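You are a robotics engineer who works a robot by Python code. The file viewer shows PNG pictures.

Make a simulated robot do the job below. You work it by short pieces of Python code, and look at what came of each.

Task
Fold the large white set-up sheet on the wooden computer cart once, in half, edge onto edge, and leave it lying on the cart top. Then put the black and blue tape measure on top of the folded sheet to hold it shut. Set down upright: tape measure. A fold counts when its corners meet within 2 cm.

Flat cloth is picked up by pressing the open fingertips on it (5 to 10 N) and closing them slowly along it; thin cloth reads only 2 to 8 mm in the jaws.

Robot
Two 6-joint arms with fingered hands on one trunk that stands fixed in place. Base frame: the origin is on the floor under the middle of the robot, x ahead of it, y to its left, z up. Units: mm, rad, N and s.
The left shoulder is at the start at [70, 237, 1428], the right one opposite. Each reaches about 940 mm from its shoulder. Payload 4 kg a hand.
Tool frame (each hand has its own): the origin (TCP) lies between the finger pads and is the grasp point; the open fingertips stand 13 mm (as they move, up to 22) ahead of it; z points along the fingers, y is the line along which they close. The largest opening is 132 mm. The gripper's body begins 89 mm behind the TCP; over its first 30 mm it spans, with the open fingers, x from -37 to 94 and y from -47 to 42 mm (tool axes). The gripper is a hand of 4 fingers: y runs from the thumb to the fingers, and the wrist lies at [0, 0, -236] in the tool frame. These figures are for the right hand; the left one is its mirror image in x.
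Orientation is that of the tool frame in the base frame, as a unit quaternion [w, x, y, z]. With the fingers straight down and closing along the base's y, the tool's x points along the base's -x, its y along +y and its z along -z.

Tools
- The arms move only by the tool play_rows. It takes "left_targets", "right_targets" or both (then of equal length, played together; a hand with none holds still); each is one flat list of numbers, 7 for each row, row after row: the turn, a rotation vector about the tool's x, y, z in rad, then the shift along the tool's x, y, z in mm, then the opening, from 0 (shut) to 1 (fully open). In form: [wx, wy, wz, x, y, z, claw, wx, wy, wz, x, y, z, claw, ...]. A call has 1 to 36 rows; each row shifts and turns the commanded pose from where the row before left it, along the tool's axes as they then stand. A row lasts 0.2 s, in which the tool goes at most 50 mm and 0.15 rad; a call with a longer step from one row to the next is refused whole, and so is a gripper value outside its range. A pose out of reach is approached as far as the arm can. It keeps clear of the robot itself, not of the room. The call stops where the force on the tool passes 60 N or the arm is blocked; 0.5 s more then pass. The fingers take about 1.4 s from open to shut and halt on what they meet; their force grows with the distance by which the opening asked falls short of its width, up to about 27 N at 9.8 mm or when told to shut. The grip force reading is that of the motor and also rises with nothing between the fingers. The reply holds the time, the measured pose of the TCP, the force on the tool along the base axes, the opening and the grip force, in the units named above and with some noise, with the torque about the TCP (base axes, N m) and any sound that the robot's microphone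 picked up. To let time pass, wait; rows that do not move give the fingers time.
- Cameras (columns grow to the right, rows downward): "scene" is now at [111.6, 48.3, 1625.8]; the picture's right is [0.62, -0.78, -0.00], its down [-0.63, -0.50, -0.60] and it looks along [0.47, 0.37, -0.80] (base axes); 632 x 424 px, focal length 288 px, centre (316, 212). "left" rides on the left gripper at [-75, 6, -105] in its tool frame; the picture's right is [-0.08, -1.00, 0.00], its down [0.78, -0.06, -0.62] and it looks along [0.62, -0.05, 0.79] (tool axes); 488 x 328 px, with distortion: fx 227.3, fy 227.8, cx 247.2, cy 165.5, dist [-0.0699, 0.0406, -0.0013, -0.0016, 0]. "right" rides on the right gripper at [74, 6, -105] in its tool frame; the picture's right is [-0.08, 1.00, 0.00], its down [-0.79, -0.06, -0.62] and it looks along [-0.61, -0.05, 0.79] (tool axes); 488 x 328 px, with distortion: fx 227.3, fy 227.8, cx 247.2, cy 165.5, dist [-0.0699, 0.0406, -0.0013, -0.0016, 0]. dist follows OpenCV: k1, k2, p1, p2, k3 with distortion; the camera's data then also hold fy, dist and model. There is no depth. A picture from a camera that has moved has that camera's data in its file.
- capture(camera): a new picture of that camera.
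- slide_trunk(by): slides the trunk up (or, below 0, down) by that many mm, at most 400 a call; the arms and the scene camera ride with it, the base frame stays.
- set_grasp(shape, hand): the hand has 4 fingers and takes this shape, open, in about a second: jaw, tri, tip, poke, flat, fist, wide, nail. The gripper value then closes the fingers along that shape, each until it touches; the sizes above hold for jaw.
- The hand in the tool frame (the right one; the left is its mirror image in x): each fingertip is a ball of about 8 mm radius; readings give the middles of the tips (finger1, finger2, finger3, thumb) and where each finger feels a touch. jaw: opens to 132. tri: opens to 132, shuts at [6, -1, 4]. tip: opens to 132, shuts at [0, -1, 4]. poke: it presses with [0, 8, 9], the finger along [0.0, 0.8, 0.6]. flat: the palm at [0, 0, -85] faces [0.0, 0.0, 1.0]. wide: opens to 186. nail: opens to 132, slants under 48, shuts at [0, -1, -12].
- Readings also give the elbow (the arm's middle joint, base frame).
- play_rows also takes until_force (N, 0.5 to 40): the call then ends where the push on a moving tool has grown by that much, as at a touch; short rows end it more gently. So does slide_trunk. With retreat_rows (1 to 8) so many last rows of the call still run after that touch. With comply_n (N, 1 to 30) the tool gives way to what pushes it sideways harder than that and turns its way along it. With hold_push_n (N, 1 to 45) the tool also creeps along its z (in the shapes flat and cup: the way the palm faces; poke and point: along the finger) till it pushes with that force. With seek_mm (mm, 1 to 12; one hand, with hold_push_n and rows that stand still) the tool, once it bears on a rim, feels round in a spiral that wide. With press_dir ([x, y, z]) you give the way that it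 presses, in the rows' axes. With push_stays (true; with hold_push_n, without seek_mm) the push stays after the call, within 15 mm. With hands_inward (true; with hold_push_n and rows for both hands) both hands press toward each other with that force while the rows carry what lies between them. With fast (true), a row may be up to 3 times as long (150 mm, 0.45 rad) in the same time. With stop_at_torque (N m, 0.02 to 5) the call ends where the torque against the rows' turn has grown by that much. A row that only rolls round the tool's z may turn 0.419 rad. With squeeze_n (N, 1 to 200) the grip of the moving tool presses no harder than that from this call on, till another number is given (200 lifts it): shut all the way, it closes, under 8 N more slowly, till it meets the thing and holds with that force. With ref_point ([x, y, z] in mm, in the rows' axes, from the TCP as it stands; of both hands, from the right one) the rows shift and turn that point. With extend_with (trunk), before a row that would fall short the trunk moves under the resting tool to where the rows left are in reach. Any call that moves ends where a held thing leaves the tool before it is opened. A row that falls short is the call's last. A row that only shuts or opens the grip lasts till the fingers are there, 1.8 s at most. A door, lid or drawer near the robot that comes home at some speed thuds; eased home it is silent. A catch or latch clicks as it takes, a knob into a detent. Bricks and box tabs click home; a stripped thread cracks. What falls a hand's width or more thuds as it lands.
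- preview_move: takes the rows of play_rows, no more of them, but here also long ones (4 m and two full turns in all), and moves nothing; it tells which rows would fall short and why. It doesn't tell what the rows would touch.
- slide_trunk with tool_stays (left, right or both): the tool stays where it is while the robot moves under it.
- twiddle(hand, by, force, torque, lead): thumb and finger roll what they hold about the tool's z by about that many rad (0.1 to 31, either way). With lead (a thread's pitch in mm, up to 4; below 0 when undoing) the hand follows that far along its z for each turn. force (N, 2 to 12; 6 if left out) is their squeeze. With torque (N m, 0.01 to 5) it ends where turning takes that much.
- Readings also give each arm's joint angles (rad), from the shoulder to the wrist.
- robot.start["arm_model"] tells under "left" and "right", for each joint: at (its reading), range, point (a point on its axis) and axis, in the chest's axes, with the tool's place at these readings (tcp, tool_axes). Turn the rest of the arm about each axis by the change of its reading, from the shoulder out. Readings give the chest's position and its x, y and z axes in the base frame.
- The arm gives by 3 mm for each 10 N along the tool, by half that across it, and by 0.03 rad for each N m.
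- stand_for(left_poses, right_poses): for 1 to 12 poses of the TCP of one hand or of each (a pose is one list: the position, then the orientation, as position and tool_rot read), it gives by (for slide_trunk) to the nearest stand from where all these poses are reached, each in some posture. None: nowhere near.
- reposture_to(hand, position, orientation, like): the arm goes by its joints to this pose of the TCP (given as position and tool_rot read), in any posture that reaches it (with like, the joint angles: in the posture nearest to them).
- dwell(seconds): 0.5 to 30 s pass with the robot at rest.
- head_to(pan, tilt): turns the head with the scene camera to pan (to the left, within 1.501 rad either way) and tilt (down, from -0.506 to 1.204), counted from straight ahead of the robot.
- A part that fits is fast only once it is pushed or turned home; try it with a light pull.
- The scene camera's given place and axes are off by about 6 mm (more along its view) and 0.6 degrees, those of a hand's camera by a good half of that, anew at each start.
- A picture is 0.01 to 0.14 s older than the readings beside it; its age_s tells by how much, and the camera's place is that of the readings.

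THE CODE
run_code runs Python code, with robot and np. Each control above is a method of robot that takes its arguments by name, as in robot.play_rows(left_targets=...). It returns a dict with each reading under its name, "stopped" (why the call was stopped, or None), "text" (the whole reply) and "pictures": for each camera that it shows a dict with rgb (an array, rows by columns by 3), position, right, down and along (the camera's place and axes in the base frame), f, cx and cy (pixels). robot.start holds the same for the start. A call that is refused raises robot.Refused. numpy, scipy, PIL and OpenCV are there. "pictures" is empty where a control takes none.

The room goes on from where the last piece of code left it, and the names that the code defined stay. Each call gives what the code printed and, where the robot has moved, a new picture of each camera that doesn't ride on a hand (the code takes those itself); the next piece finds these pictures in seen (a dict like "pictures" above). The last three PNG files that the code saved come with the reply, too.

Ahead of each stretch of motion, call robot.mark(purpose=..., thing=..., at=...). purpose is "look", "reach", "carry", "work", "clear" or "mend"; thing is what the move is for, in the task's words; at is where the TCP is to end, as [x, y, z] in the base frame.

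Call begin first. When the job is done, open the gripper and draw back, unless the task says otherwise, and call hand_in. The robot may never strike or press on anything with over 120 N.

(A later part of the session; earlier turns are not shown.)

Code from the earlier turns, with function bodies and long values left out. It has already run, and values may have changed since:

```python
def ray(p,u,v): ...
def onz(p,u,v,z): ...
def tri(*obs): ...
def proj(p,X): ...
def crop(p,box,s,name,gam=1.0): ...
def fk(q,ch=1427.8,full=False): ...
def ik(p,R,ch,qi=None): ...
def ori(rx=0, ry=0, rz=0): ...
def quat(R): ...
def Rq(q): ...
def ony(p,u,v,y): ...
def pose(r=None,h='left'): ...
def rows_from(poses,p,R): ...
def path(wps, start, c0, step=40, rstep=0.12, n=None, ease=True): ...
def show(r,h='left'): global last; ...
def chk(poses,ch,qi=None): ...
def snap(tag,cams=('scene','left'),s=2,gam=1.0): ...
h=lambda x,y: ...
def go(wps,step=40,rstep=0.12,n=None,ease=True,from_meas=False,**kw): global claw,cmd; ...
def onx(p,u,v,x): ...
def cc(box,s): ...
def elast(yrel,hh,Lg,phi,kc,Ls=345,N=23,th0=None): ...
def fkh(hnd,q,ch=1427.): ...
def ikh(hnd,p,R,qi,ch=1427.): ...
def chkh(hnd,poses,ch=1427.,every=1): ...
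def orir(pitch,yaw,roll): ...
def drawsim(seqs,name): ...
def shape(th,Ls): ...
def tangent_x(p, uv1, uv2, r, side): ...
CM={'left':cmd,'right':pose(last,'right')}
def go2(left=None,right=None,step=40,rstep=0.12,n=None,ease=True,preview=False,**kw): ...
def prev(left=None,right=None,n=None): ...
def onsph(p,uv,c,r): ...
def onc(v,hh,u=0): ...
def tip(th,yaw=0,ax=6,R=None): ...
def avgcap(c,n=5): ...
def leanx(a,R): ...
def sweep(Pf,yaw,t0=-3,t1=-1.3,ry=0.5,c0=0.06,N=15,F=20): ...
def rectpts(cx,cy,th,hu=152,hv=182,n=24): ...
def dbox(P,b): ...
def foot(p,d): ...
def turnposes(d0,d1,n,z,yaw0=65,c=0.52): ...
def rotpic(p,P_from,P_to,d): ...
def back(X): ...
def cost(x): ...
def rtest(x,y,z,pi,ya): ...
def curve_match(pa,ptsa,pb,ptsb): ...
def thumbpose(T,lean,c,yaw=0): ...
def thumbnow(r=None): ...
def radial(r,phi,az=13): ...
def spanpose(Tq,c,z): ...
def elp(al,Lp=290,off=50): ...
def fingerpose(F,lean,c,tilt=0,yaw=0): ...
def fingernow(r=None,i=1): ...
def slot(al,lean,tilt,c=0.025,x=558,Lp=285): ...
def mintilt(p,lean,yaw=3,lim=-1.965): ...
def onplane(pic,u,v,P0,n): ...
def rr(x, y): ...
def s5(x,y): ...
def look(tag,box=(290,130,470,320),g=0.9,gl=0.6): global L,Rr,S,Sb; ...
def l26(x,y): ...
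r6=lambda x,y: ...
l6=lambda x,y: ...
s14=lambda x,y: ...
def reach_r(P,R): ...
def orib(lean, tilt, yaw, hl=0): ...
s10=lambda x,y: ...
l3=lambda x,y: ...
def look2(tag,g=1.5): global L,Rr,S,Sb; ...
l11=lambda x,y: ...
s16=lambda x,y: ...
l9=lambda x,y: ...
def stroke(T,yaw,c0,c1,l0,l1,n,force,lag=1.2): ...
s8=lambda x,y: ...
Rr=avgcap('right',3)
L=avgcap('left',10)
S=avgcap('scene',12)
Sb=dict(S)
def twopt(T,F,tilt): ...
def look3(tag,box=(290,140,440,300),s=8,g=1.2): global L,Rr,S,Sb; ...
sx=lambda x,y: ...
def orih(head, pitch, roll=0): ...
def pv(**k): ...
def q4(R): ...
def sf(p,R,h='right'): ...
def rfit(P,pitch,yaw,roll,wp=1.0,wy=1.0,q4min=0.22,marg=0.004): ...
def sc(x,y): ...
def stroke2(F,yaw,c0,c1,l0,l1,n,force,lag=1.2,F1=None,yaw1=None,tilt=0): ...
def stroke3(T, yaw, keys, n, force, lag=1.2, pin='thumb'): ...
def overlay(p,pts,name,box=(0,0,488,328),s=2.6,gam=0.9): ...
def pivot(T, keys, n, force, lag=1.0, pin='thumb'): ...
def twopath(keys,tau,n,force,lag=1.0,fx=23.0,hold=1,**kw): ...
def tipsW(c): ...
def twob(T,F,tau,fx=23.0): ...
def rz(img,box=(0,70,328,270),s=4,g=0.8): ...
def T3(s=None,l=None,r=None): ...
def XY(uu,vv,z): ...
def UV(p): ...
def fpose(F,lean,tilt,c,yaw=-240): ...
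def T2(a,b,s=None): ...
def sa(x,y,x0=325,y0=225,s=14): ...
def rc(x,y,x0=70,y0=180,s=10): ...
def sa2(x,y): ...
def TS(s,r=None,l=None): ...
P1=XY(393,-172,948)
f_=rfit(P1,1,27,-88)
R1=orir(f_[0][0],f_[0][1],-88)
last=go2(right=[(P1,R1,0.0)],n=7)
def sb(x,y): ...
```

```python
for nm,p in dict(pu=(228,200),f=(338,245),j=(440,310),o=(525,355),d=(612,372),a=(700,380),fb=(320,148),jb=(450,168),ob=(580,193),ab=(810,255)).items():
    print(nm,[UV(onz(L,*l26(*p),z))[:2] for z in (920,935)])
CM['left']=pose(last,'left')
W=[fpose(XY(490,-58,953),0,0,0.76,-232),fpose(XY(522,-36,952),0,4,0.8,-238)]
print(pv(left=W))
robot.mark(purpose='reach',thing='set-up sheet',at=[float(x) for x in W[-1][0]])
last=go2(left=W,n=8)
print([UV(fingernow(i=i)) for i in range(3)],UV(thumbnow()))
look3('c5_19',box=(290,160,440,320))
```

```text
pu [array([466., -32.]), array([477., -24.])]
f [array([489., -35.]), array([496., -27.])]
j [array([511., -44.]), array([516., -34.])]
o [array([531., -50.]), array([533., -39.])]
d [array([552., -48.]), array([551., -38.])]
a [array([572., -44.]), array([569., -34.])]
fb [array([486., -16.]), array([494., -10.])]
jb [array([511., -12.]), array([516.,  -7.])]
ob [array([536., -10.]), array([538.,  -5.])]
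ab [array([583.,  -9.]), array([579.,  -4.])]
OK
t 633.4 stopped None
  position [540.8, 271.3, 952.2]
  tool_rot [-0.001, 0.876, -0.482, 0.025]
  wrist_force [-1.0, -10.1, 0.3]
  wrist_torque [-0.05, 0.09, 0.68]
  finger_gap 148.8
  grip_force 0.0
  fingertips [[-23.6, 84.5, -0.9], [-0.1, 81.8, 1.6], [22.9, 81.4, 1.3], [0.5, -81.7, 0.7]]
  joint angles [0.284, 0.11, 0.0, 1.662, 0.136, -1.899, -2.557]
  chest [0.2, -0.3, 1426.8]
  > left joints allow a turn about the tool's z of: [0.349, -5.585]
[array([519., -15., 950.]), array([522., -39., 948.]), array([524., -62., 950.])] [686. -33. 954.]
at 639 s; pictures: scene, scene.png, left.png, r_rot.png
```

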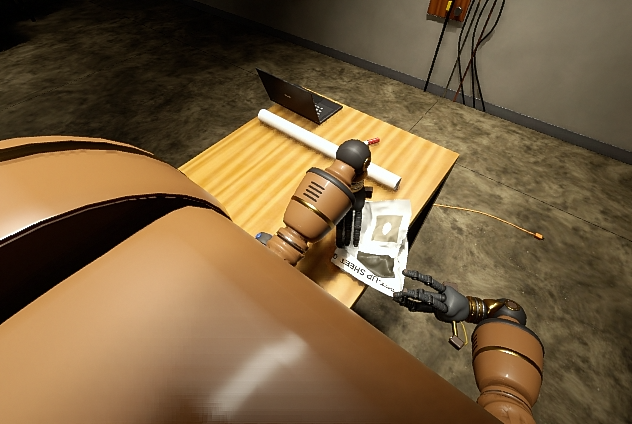

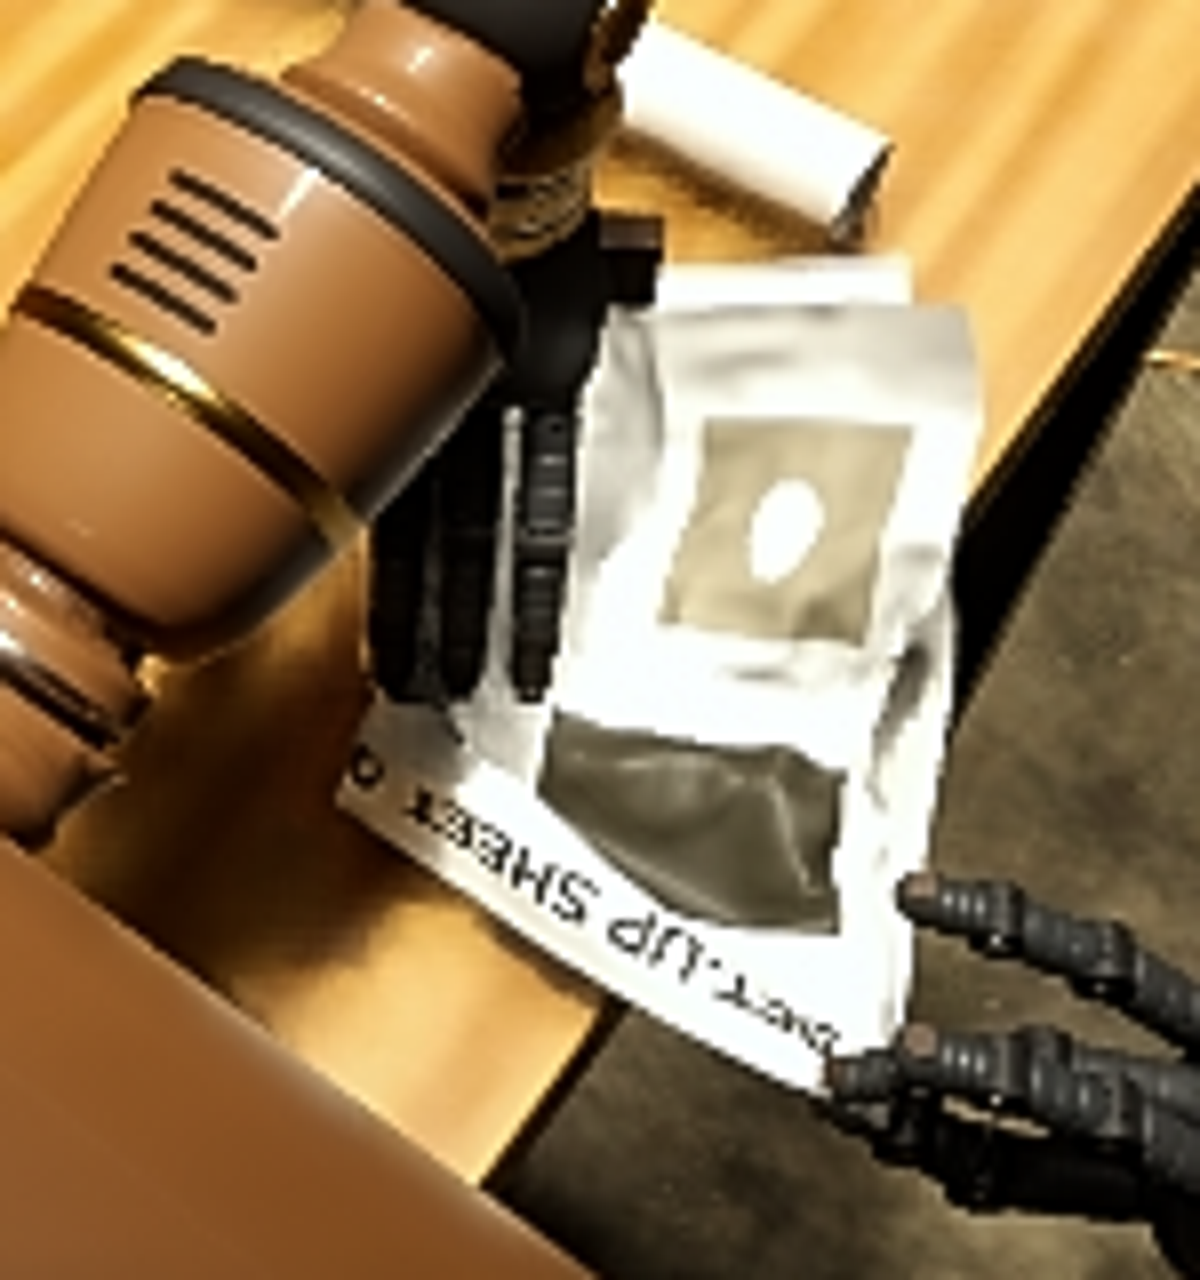

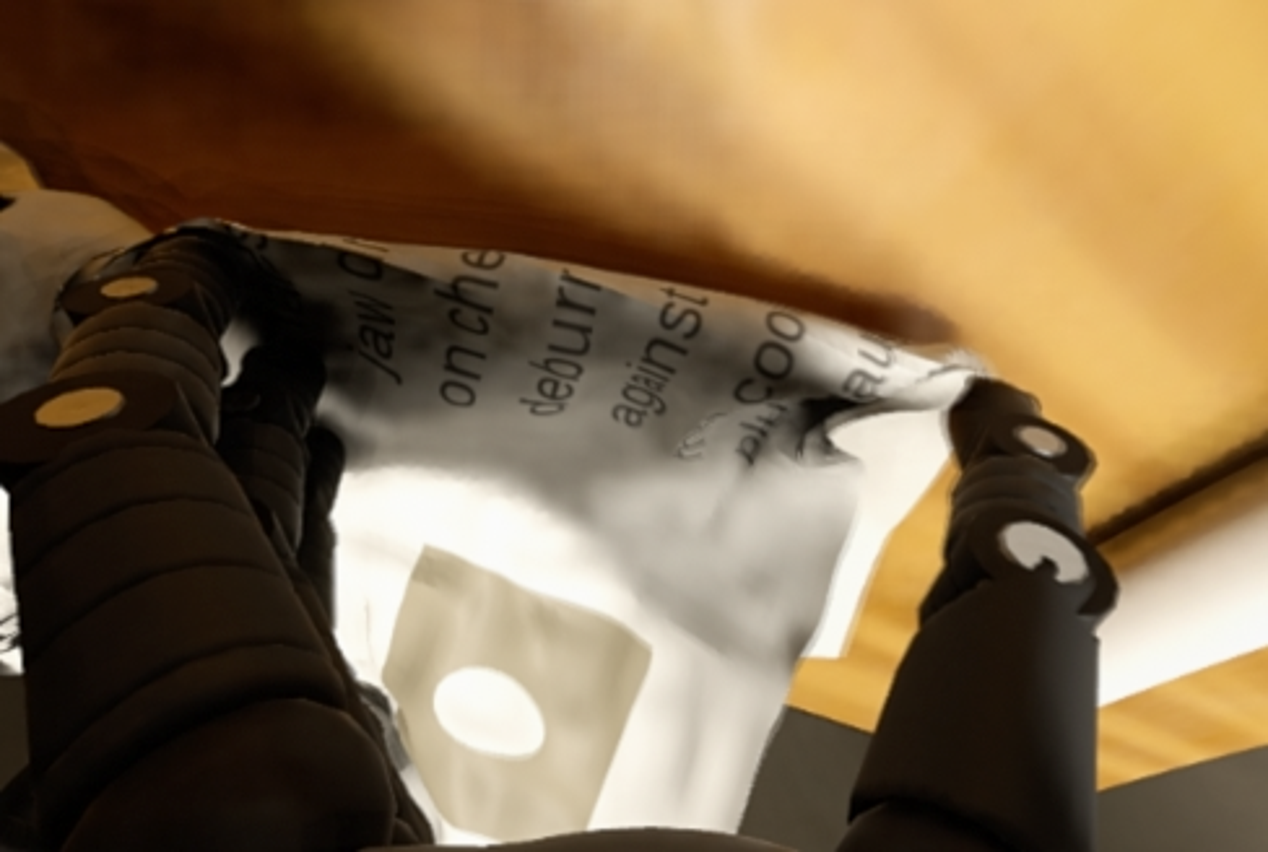

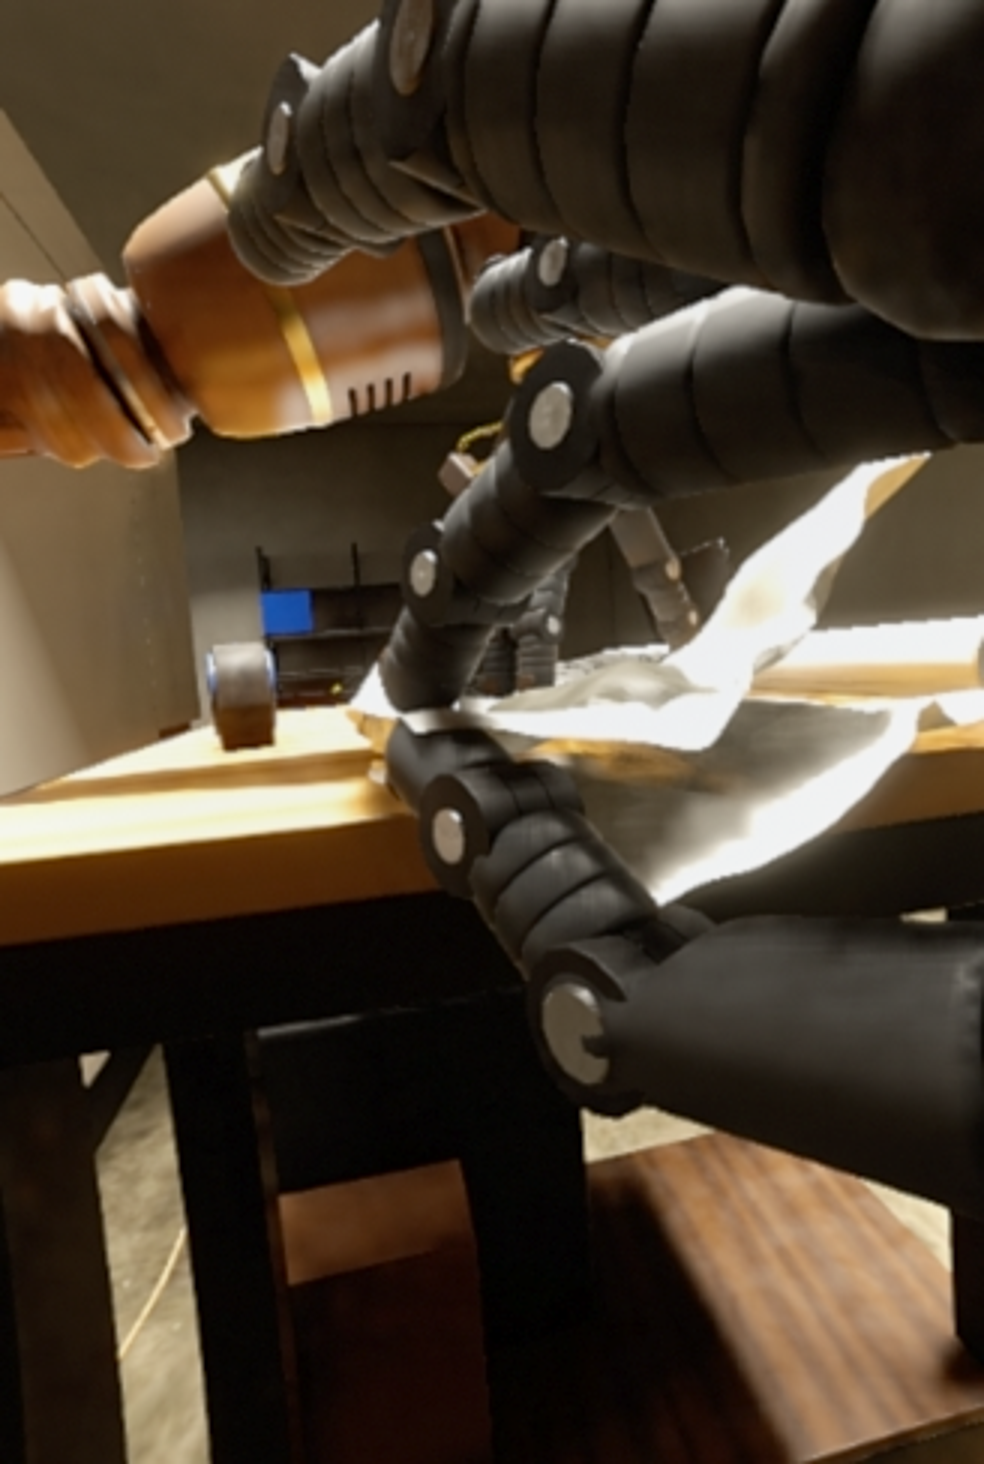

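```python
r=robot.capture(camera='left');print(r['text'][:900])
crop(L,(0,60,170,200),8,'a.png',0.45)
crop(S,(322,225,382,280),18,'b.png',0.55)
rz(Rr,(100,190,260,270),8,0.7).save('c.png')
```

```text
taken
at 642 s; pictures: a.png, b.png, c.png
```

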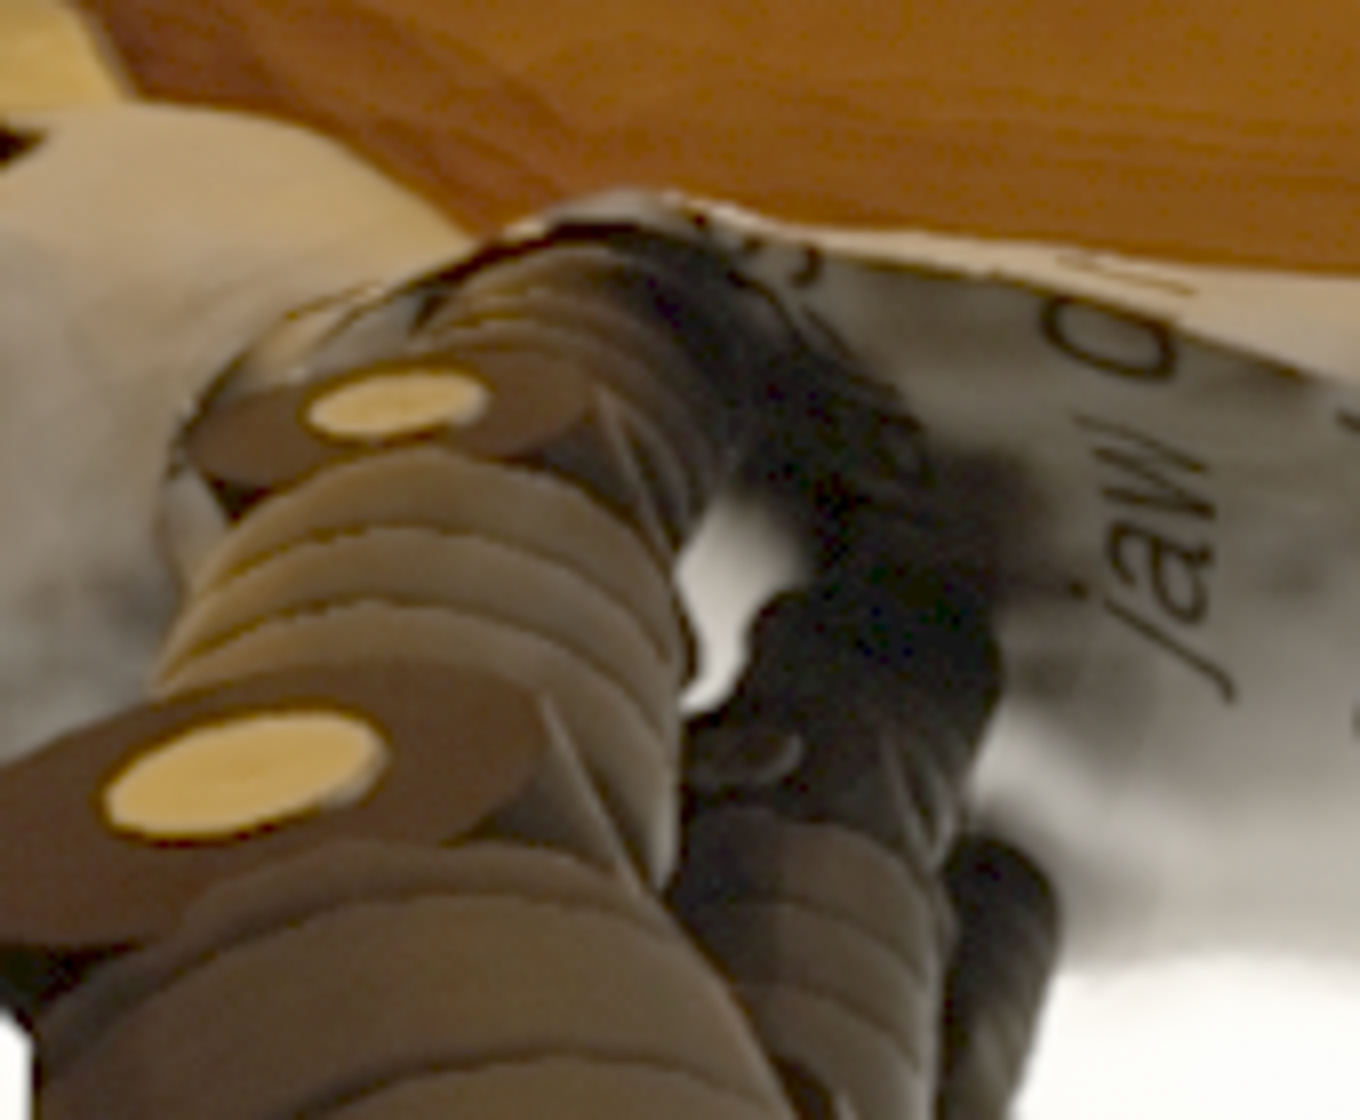

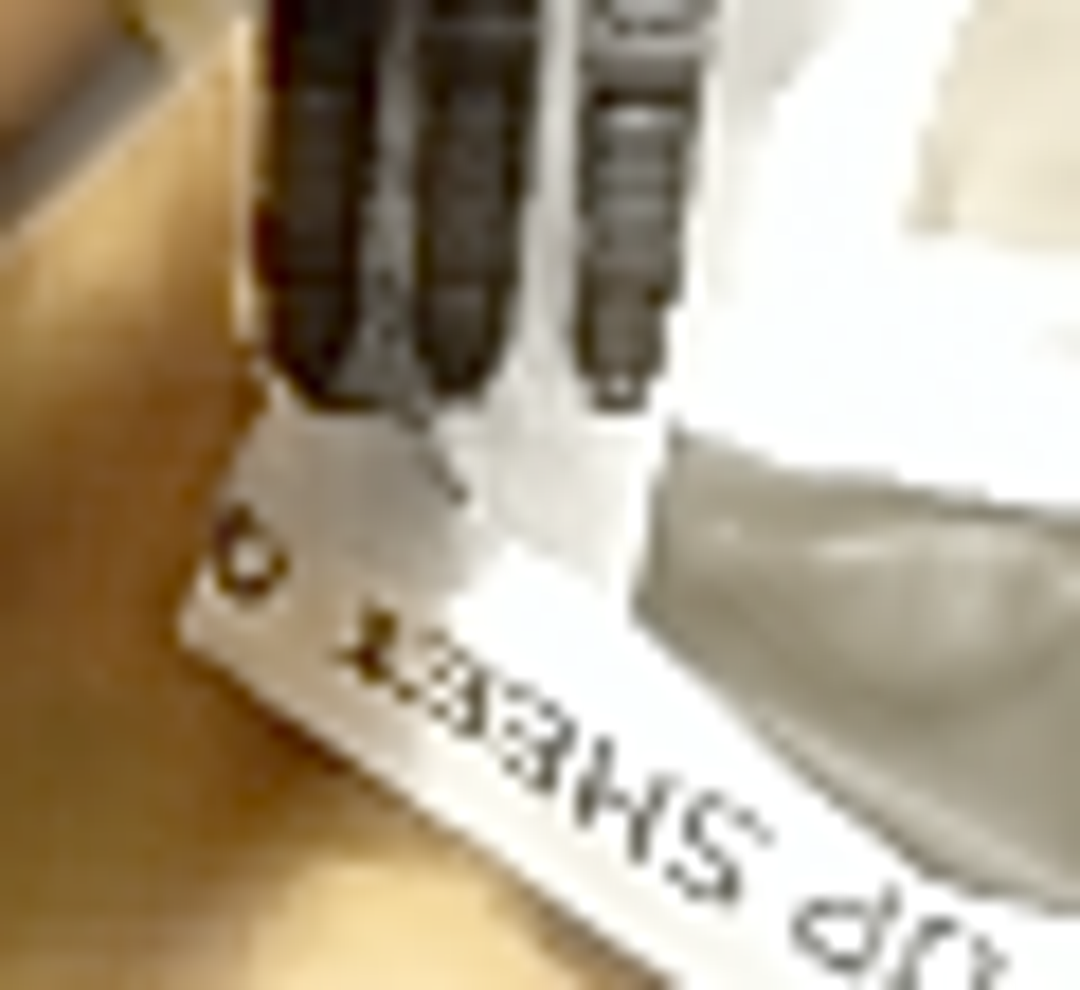

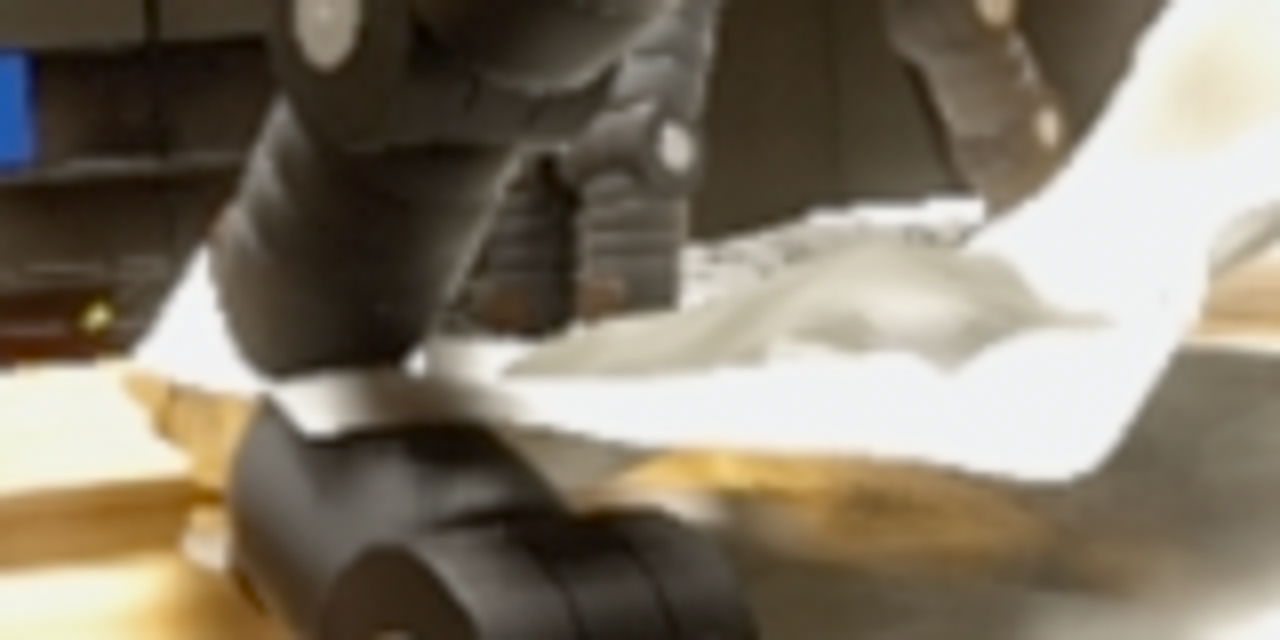

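```python
CM['left']=pose(last,'left');p0,R0=CM['left']
W=[(p0+np.array([-3,-11,3.]),R0,0.8),(p0+np.array([-6,-17,16.]),orib(0,5,-238),0.8),(p0+np.array([-12,-20,38.]),orib(0,7,-238),0.8)]
print(pv(left=W))
robot.mark(purpose='mend',thing='set-up sheet',at=[float(x) for x in W[-1][0]])
last=go2(left=W,n=8);show(last,'right')
print([UV(fingernow(i=i)) for i in range(3)],UV(thumbnow()))
look3('c5_20',box=(290,160,440,320))
```

```text
OK
t 647.9 stopped None
  position [528.8, 254.4, 990.6]
  tool_rot [-0.031, 0.87, -0.49, 0.052]
  wrist_force [0.0, -0.1, 0.4]
  wrist_torque [0.01, 0.0, -0.01]
  finger_gap 144.8
  grip_force 0.1
  fingertips [[-22.1, 81.8, 1.1], [0.5, 81.9, 0.0], [22.6, 81.8, 1.3], [0.3, -84.2, -1.1]]
  joint angles [0.243, 0.056, 0.0, 1.838, 0.056, -1.957, -2.583]
  chest [-0.0, -0.2, 1426.8]
  > left joints allow a turn about the tool's z of: [0.349, -5.585]
t 647.9 stopped None
  position [427.4, 47.9, 949.2]
  tool_rot [-0.174, -0.156, 0.697, 0.678]
  wrist_force [0.7, -1.0, 0.2]
  wrist_torque [-0.01, 0.01, 0.01]
  finger_gap 0.0
  grip_force 14.2
  fingertips [[23.0, 77.7, 4.3], [0.4, 6.5, 7.2], [-22.9, 77.5, 3.7], [0.1, -9.5, 3.8]]
  joint angles [0.375, -0.117, 0.0, 0.819, 1.288, -1.92, -1.944]
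  chest [-0.0, -0.2, 1426.8]
  > left joints allow a turn about the tool's z of: [0.349, -5.585]
[array([504., -24., 980.]), array([504., -47., 982.]), array([504., -69., 982.])] [ 669.  -42. 1001.]
at 648 s; pictures: scene, scene.png, left.png, r_rot.png
```

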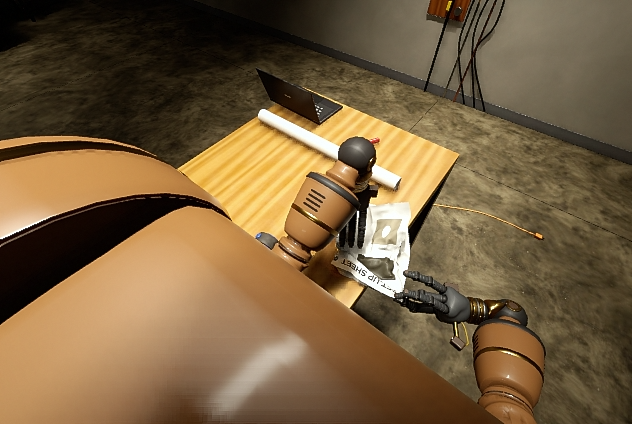

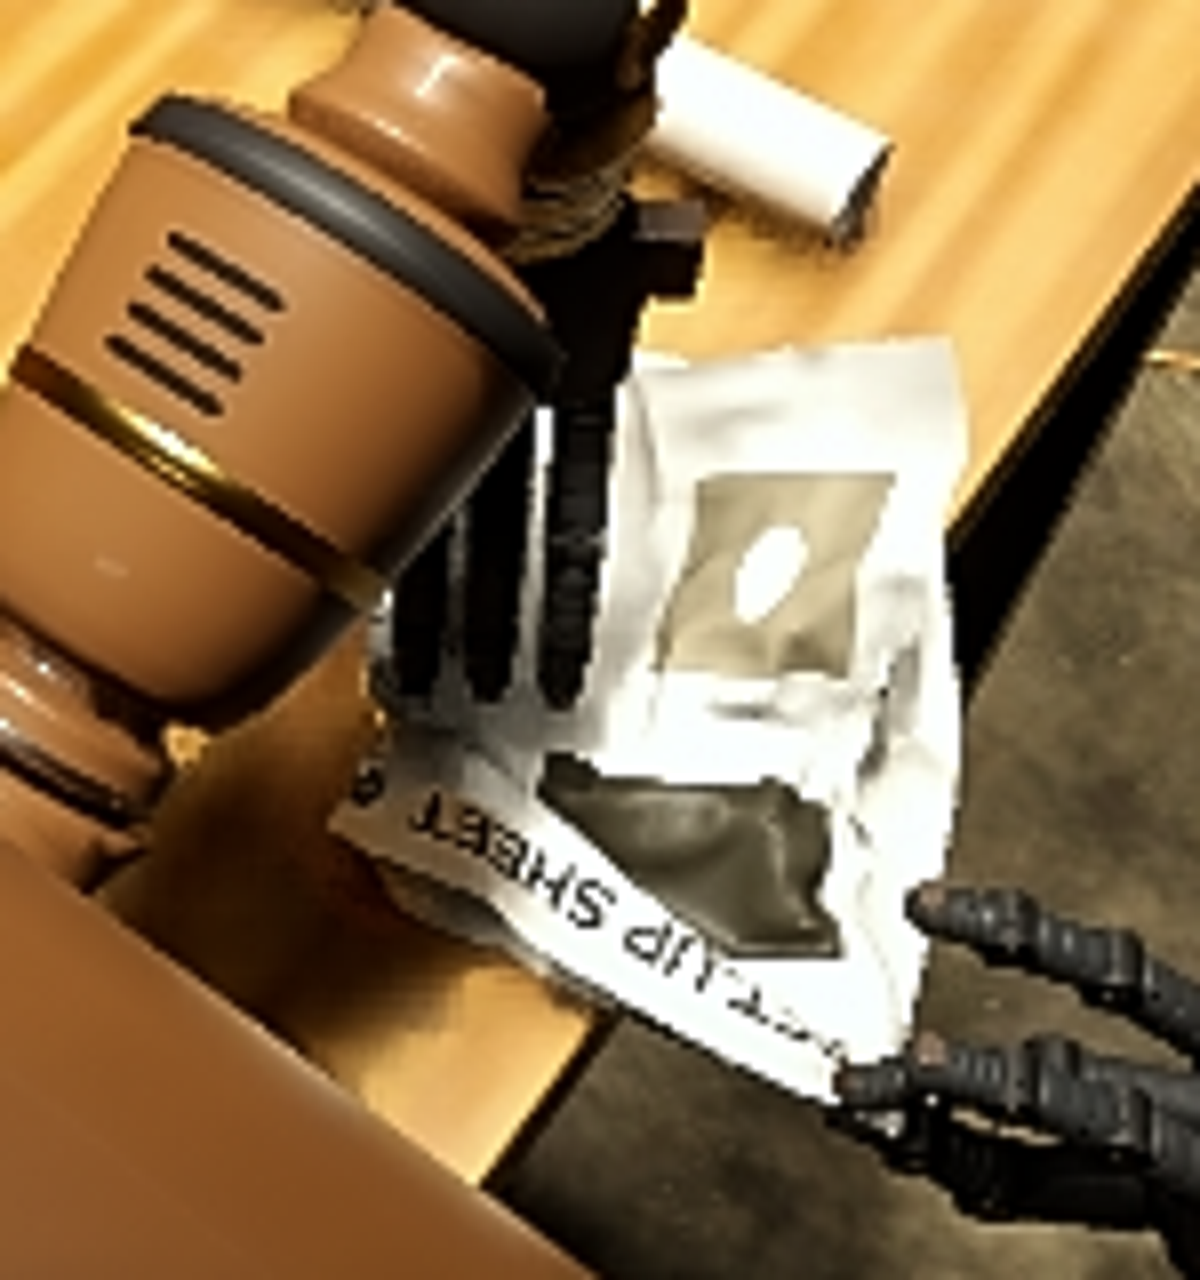

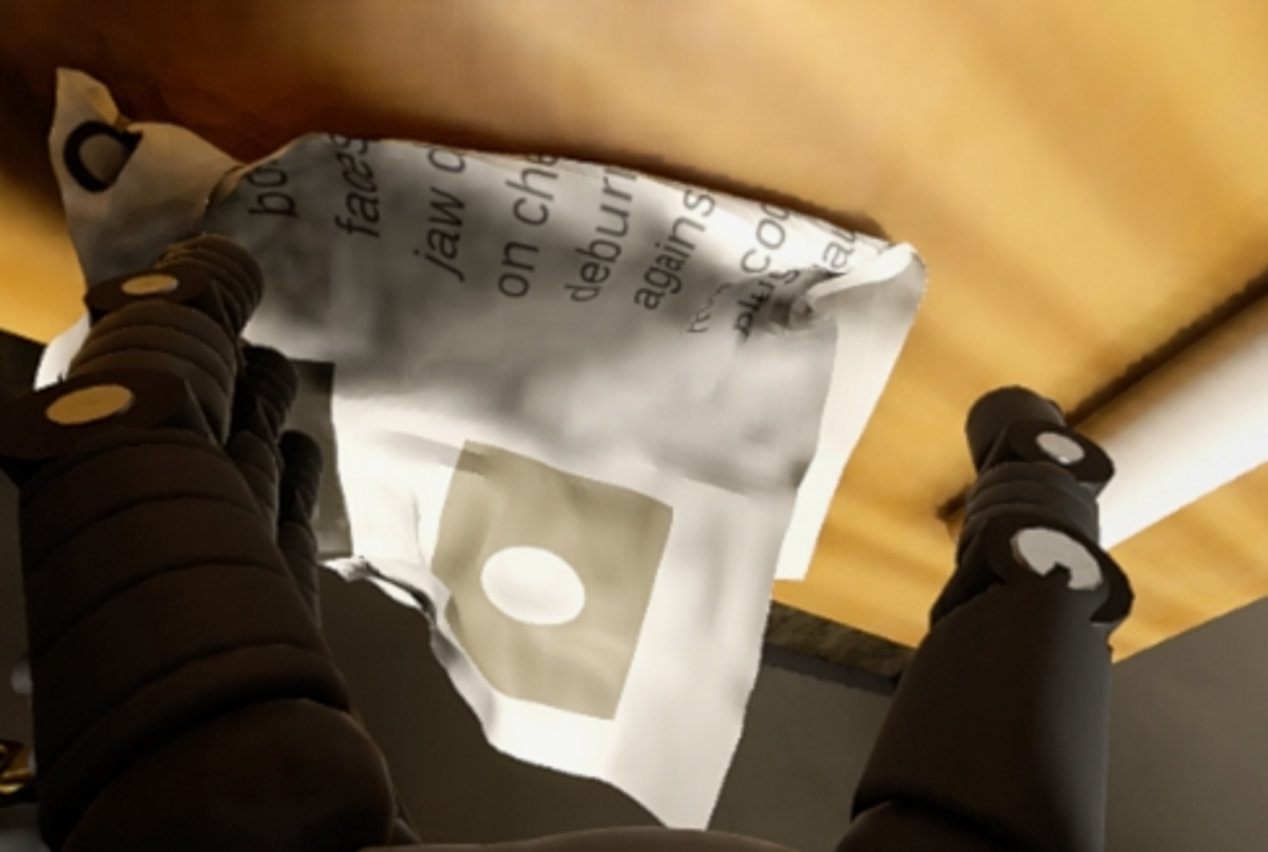

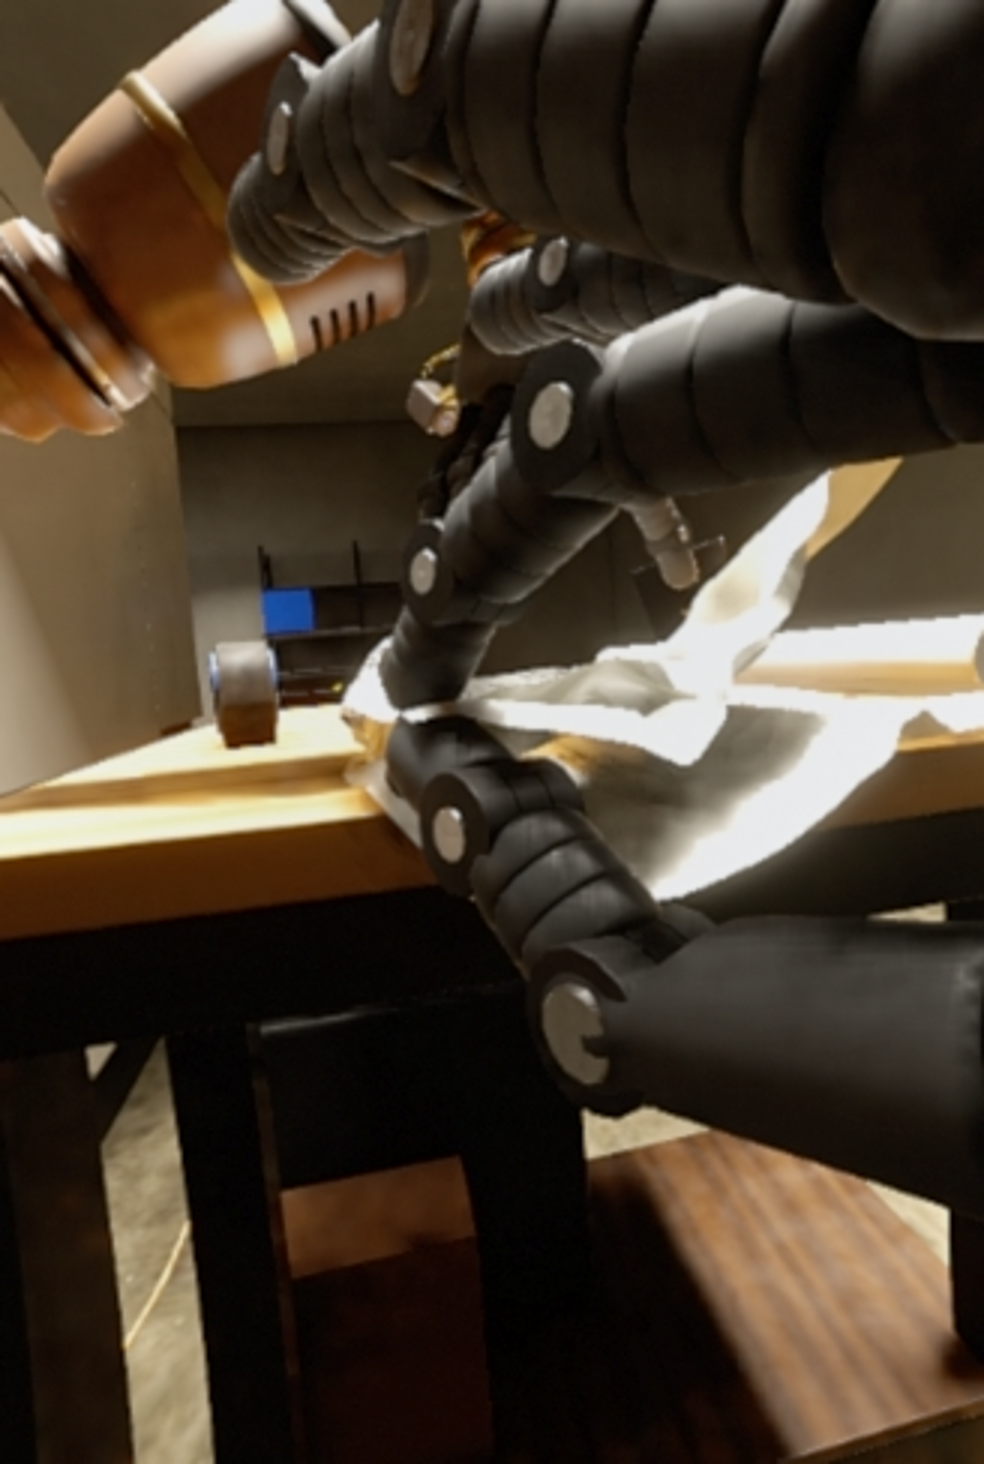

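```python
def TB(s=None,l=None,r=None):
    o=[]
    if s:o.append((Sb,*sb(*s)))
    if l:o.append((L,*l26(*l)))
    if r:o.append((Rr,*rr(*r)))
    X,e=tri(*o);return X.round(0),UV(X),np.round(e,1)
print('apex',TB((330,825),(58,70)),TB((330,825),None,(343,712)))
print('O',TB((365,785),(92,160)))
print('drect',TB((548,755),(333,362)))
print('lrect1',TB((657,670),(467,441)),'lrect2',TB((697,478),(673,509)),'lrect3',TB((895,474),(612,718)))
print('lip',TB((378,715),(305,135)))
print('base',TB((405,910),None,(345,775)))
for nm,p in dict(notch=(243,165),bo=(272,210),f=(355,232),j=(440,272),o=(513,290),d=(582,298),a=(648,305),m=(700,330),fb=(340,135),jb=(450,148),ob=(545,158),ab=(700,188),far=(905,243),far2=(927,272),knot=(805,310),Bfar=(803,578)).items():
    print(nm,[UV(onz(L,*l26(*p),z))[:2] for z in (920,935,950)])
crop(L,(0,10,170,170),7,'a.png',0.55)
crop(S,(322,230,392,295),16,'b.png',0.55)
```

```text
apex (array([401., 231., 939.]), array([463.,  -0., 939.]), array([0.3, 0.3])) (array([400., 231., 942.]), array([462.,  -0., 942.]), array([0.5, 0.5]))
O (array([414., 226., 954.]), array([472., -11., 954.]), array([1.2, 1.2]))
drect (array([468., 189., 940.]), array([500., -70., 940.]), array([1.2, 1.2]))
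lrect1 (array([517., 178., 940.]), array([ 537., -104.,  940.]), array([1., 1.])) lrect2 (array([580., 204., 961.]), array([ 605., -113.,  961.]), array([0.1, 0.1])) lrect3 (array([ 592.,  144., 1005.]), array([ 585., -172., 1005.]), array([0.7, 0.7]))
lip (array([445., 245., 936.]), array([507., -11., 936.]), array([0.9, 0.9]))
base (array([400., 199., 919.]), array([446., -28., 919.]), array([0.1, 0.1]))
notch [array([483., -23.]), array([491., -18.]), array([498., -13.])]
bo [array([487., -35.]), array([494., -28.]), array([501., -22.])]
f [array([508., -40.]), array([513., -33.]), array([518., -27.])]
j [array([530., -52.]), array([534., -44.]), array([537., -36.])]
o [array([552., -57.]), array([553., -49.]), array([555., -40.])]
d [array([573., -59.]), array([573., -50.]), array([572., -42.])]
a [array([595., -60.]), array([592., -52.]), array([590., -43.])]
m [array([614., -69.]), array([610., -60.]), array([605., -50.])]
fb [array([509., -14.]), array([515.,  -9.]), array([520.,  -5.])]
jb [array([537., -15.]), array([540., -11.]), array([542.,  -6.])]
ob [array([562., -16.]), array([562., -12.]), array([563.,  -7.])]
ab [array([606., -22.]), array([602., -17.]), array([599., -11.])]
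far [array([676., -34.]), array([666., -28.]), array([656., -21.])]
far2 [array([688., -43.]), array([677., -36.]), array([666., -29.])]
knot [array([649., -59.]), array([642., -51.]), array([634., -43.])]
Bfar [array([ 695., -218.]), array([ 683., -195.]), array([ 672., -173.])]
at 648 s; pictures: a.png, b.png
```

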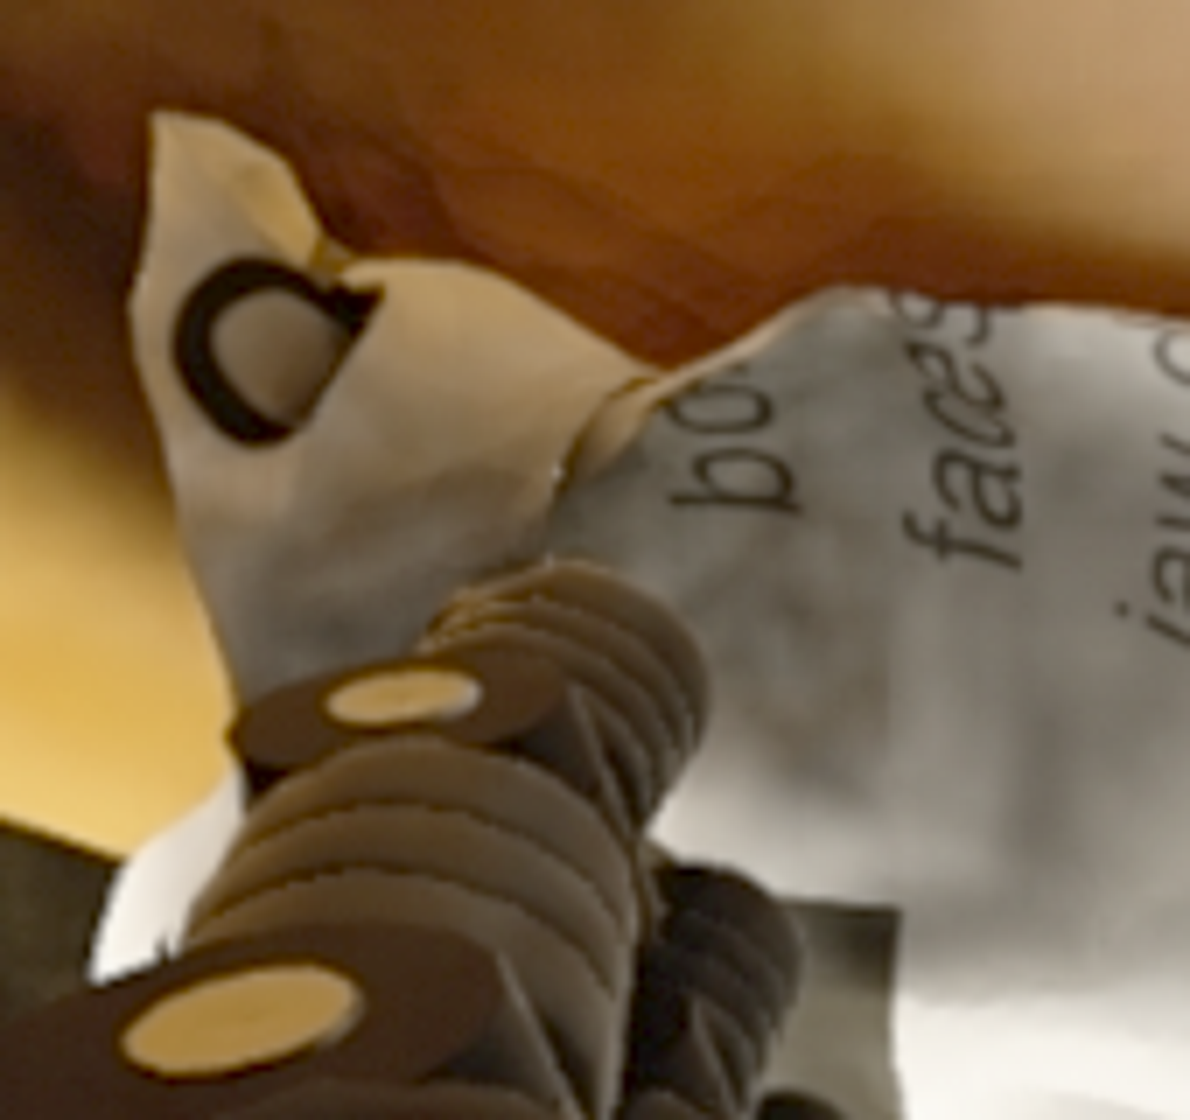

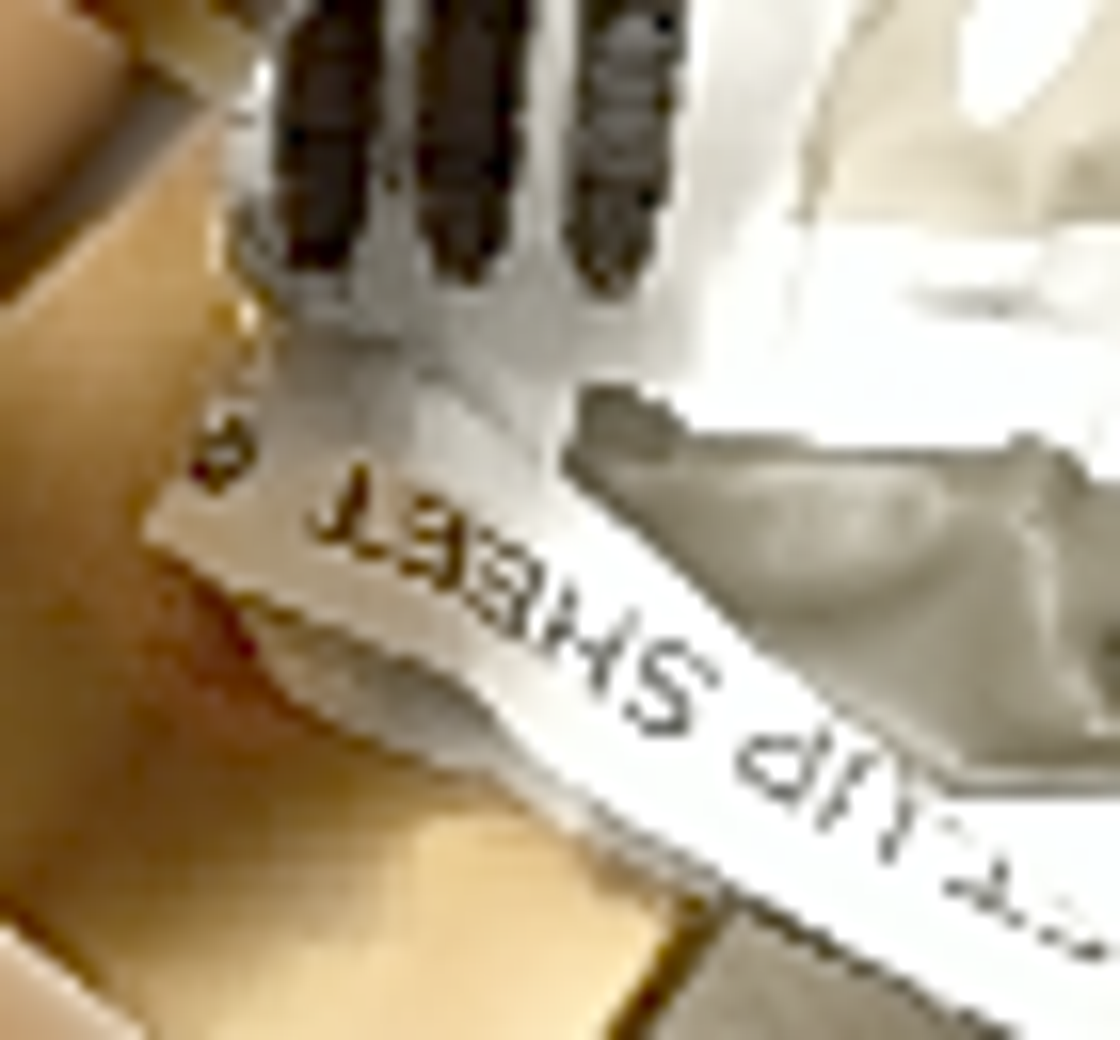

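```python
print(UV(onz(Sb,*sb(428,815),955)),UV(onz(Sb,*sb(400,860),950)),UV(onz(Sb,*sb(440,745),957)))
Tt=XY(474,-25,975);Ft=XY(588,-50,975)
wH=twob(Tt,Ft,0,0);print(wH[0].round(0),wH[2])
yawH=np.degrees(np.arctan2(*(Ft-Tt)[1::-1]))-90;print(yawH)
wH=(wH[0],orib(0,4,yawH),wH[2])
W=[(np.array([505,250,1000.]),orib(0,9,-200),0.55),(np.array([490,245,1003.]),orib(0,9,-140),0.5),(np.array([482,238,998.]),orib(0,8,-95),0.5),wH]
print(pv(left=W))
robot.mark(purpose='reach',thing='set-up sheet',at=[float(x) for x in twob(XY(474,-25,928),XY(588,-50,925),0,0)[0]])
last=go2(left=W,rstep=0.125)
print([UV(fingernow(i=i)) for i in range(3)],UV(thumbnow()))
look3('c5_21',box=(290,160,440,320))
```

```text
[463. -31. 955.] [448. -24. 950.] [488. -33. 957.]
[479. 233. 979.] 0.5347667476310664
-72.36833374509814
OK
t 654.1 stopped None
  position [477.6, 234.8, 980.2]
  tool_rot [0.026, 0.596, 0.802, 0.026]
  wrist_force [0.7, 0.1, 0.0]
  wrist_torque [-0.01, 0.01, 0.0]
  finger_gap 97.7
  grip_force 0.1
  fingertips [[-22.7, 56.7, 5.6], [0.0, 57.3, 4.5], [22.7, 58.1, 5.1], [0.0, -59.7, 3.5]]
  joint angles [0.129, -0.012, 0.0, 1.953, -0.026, -2.009, 0.281]
  chest [0.1, -0.4, 1426.8]
  > left joints allow a turn about the tool's z of: [3.142, -2.618]
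[array([581., -71., 979.]), array([587., -49., 980.]), array([593., -27., 979.])] [473. -22. 972.]
at 654 s; pictures: scene, scene.png, left.png, r_rot.png
```

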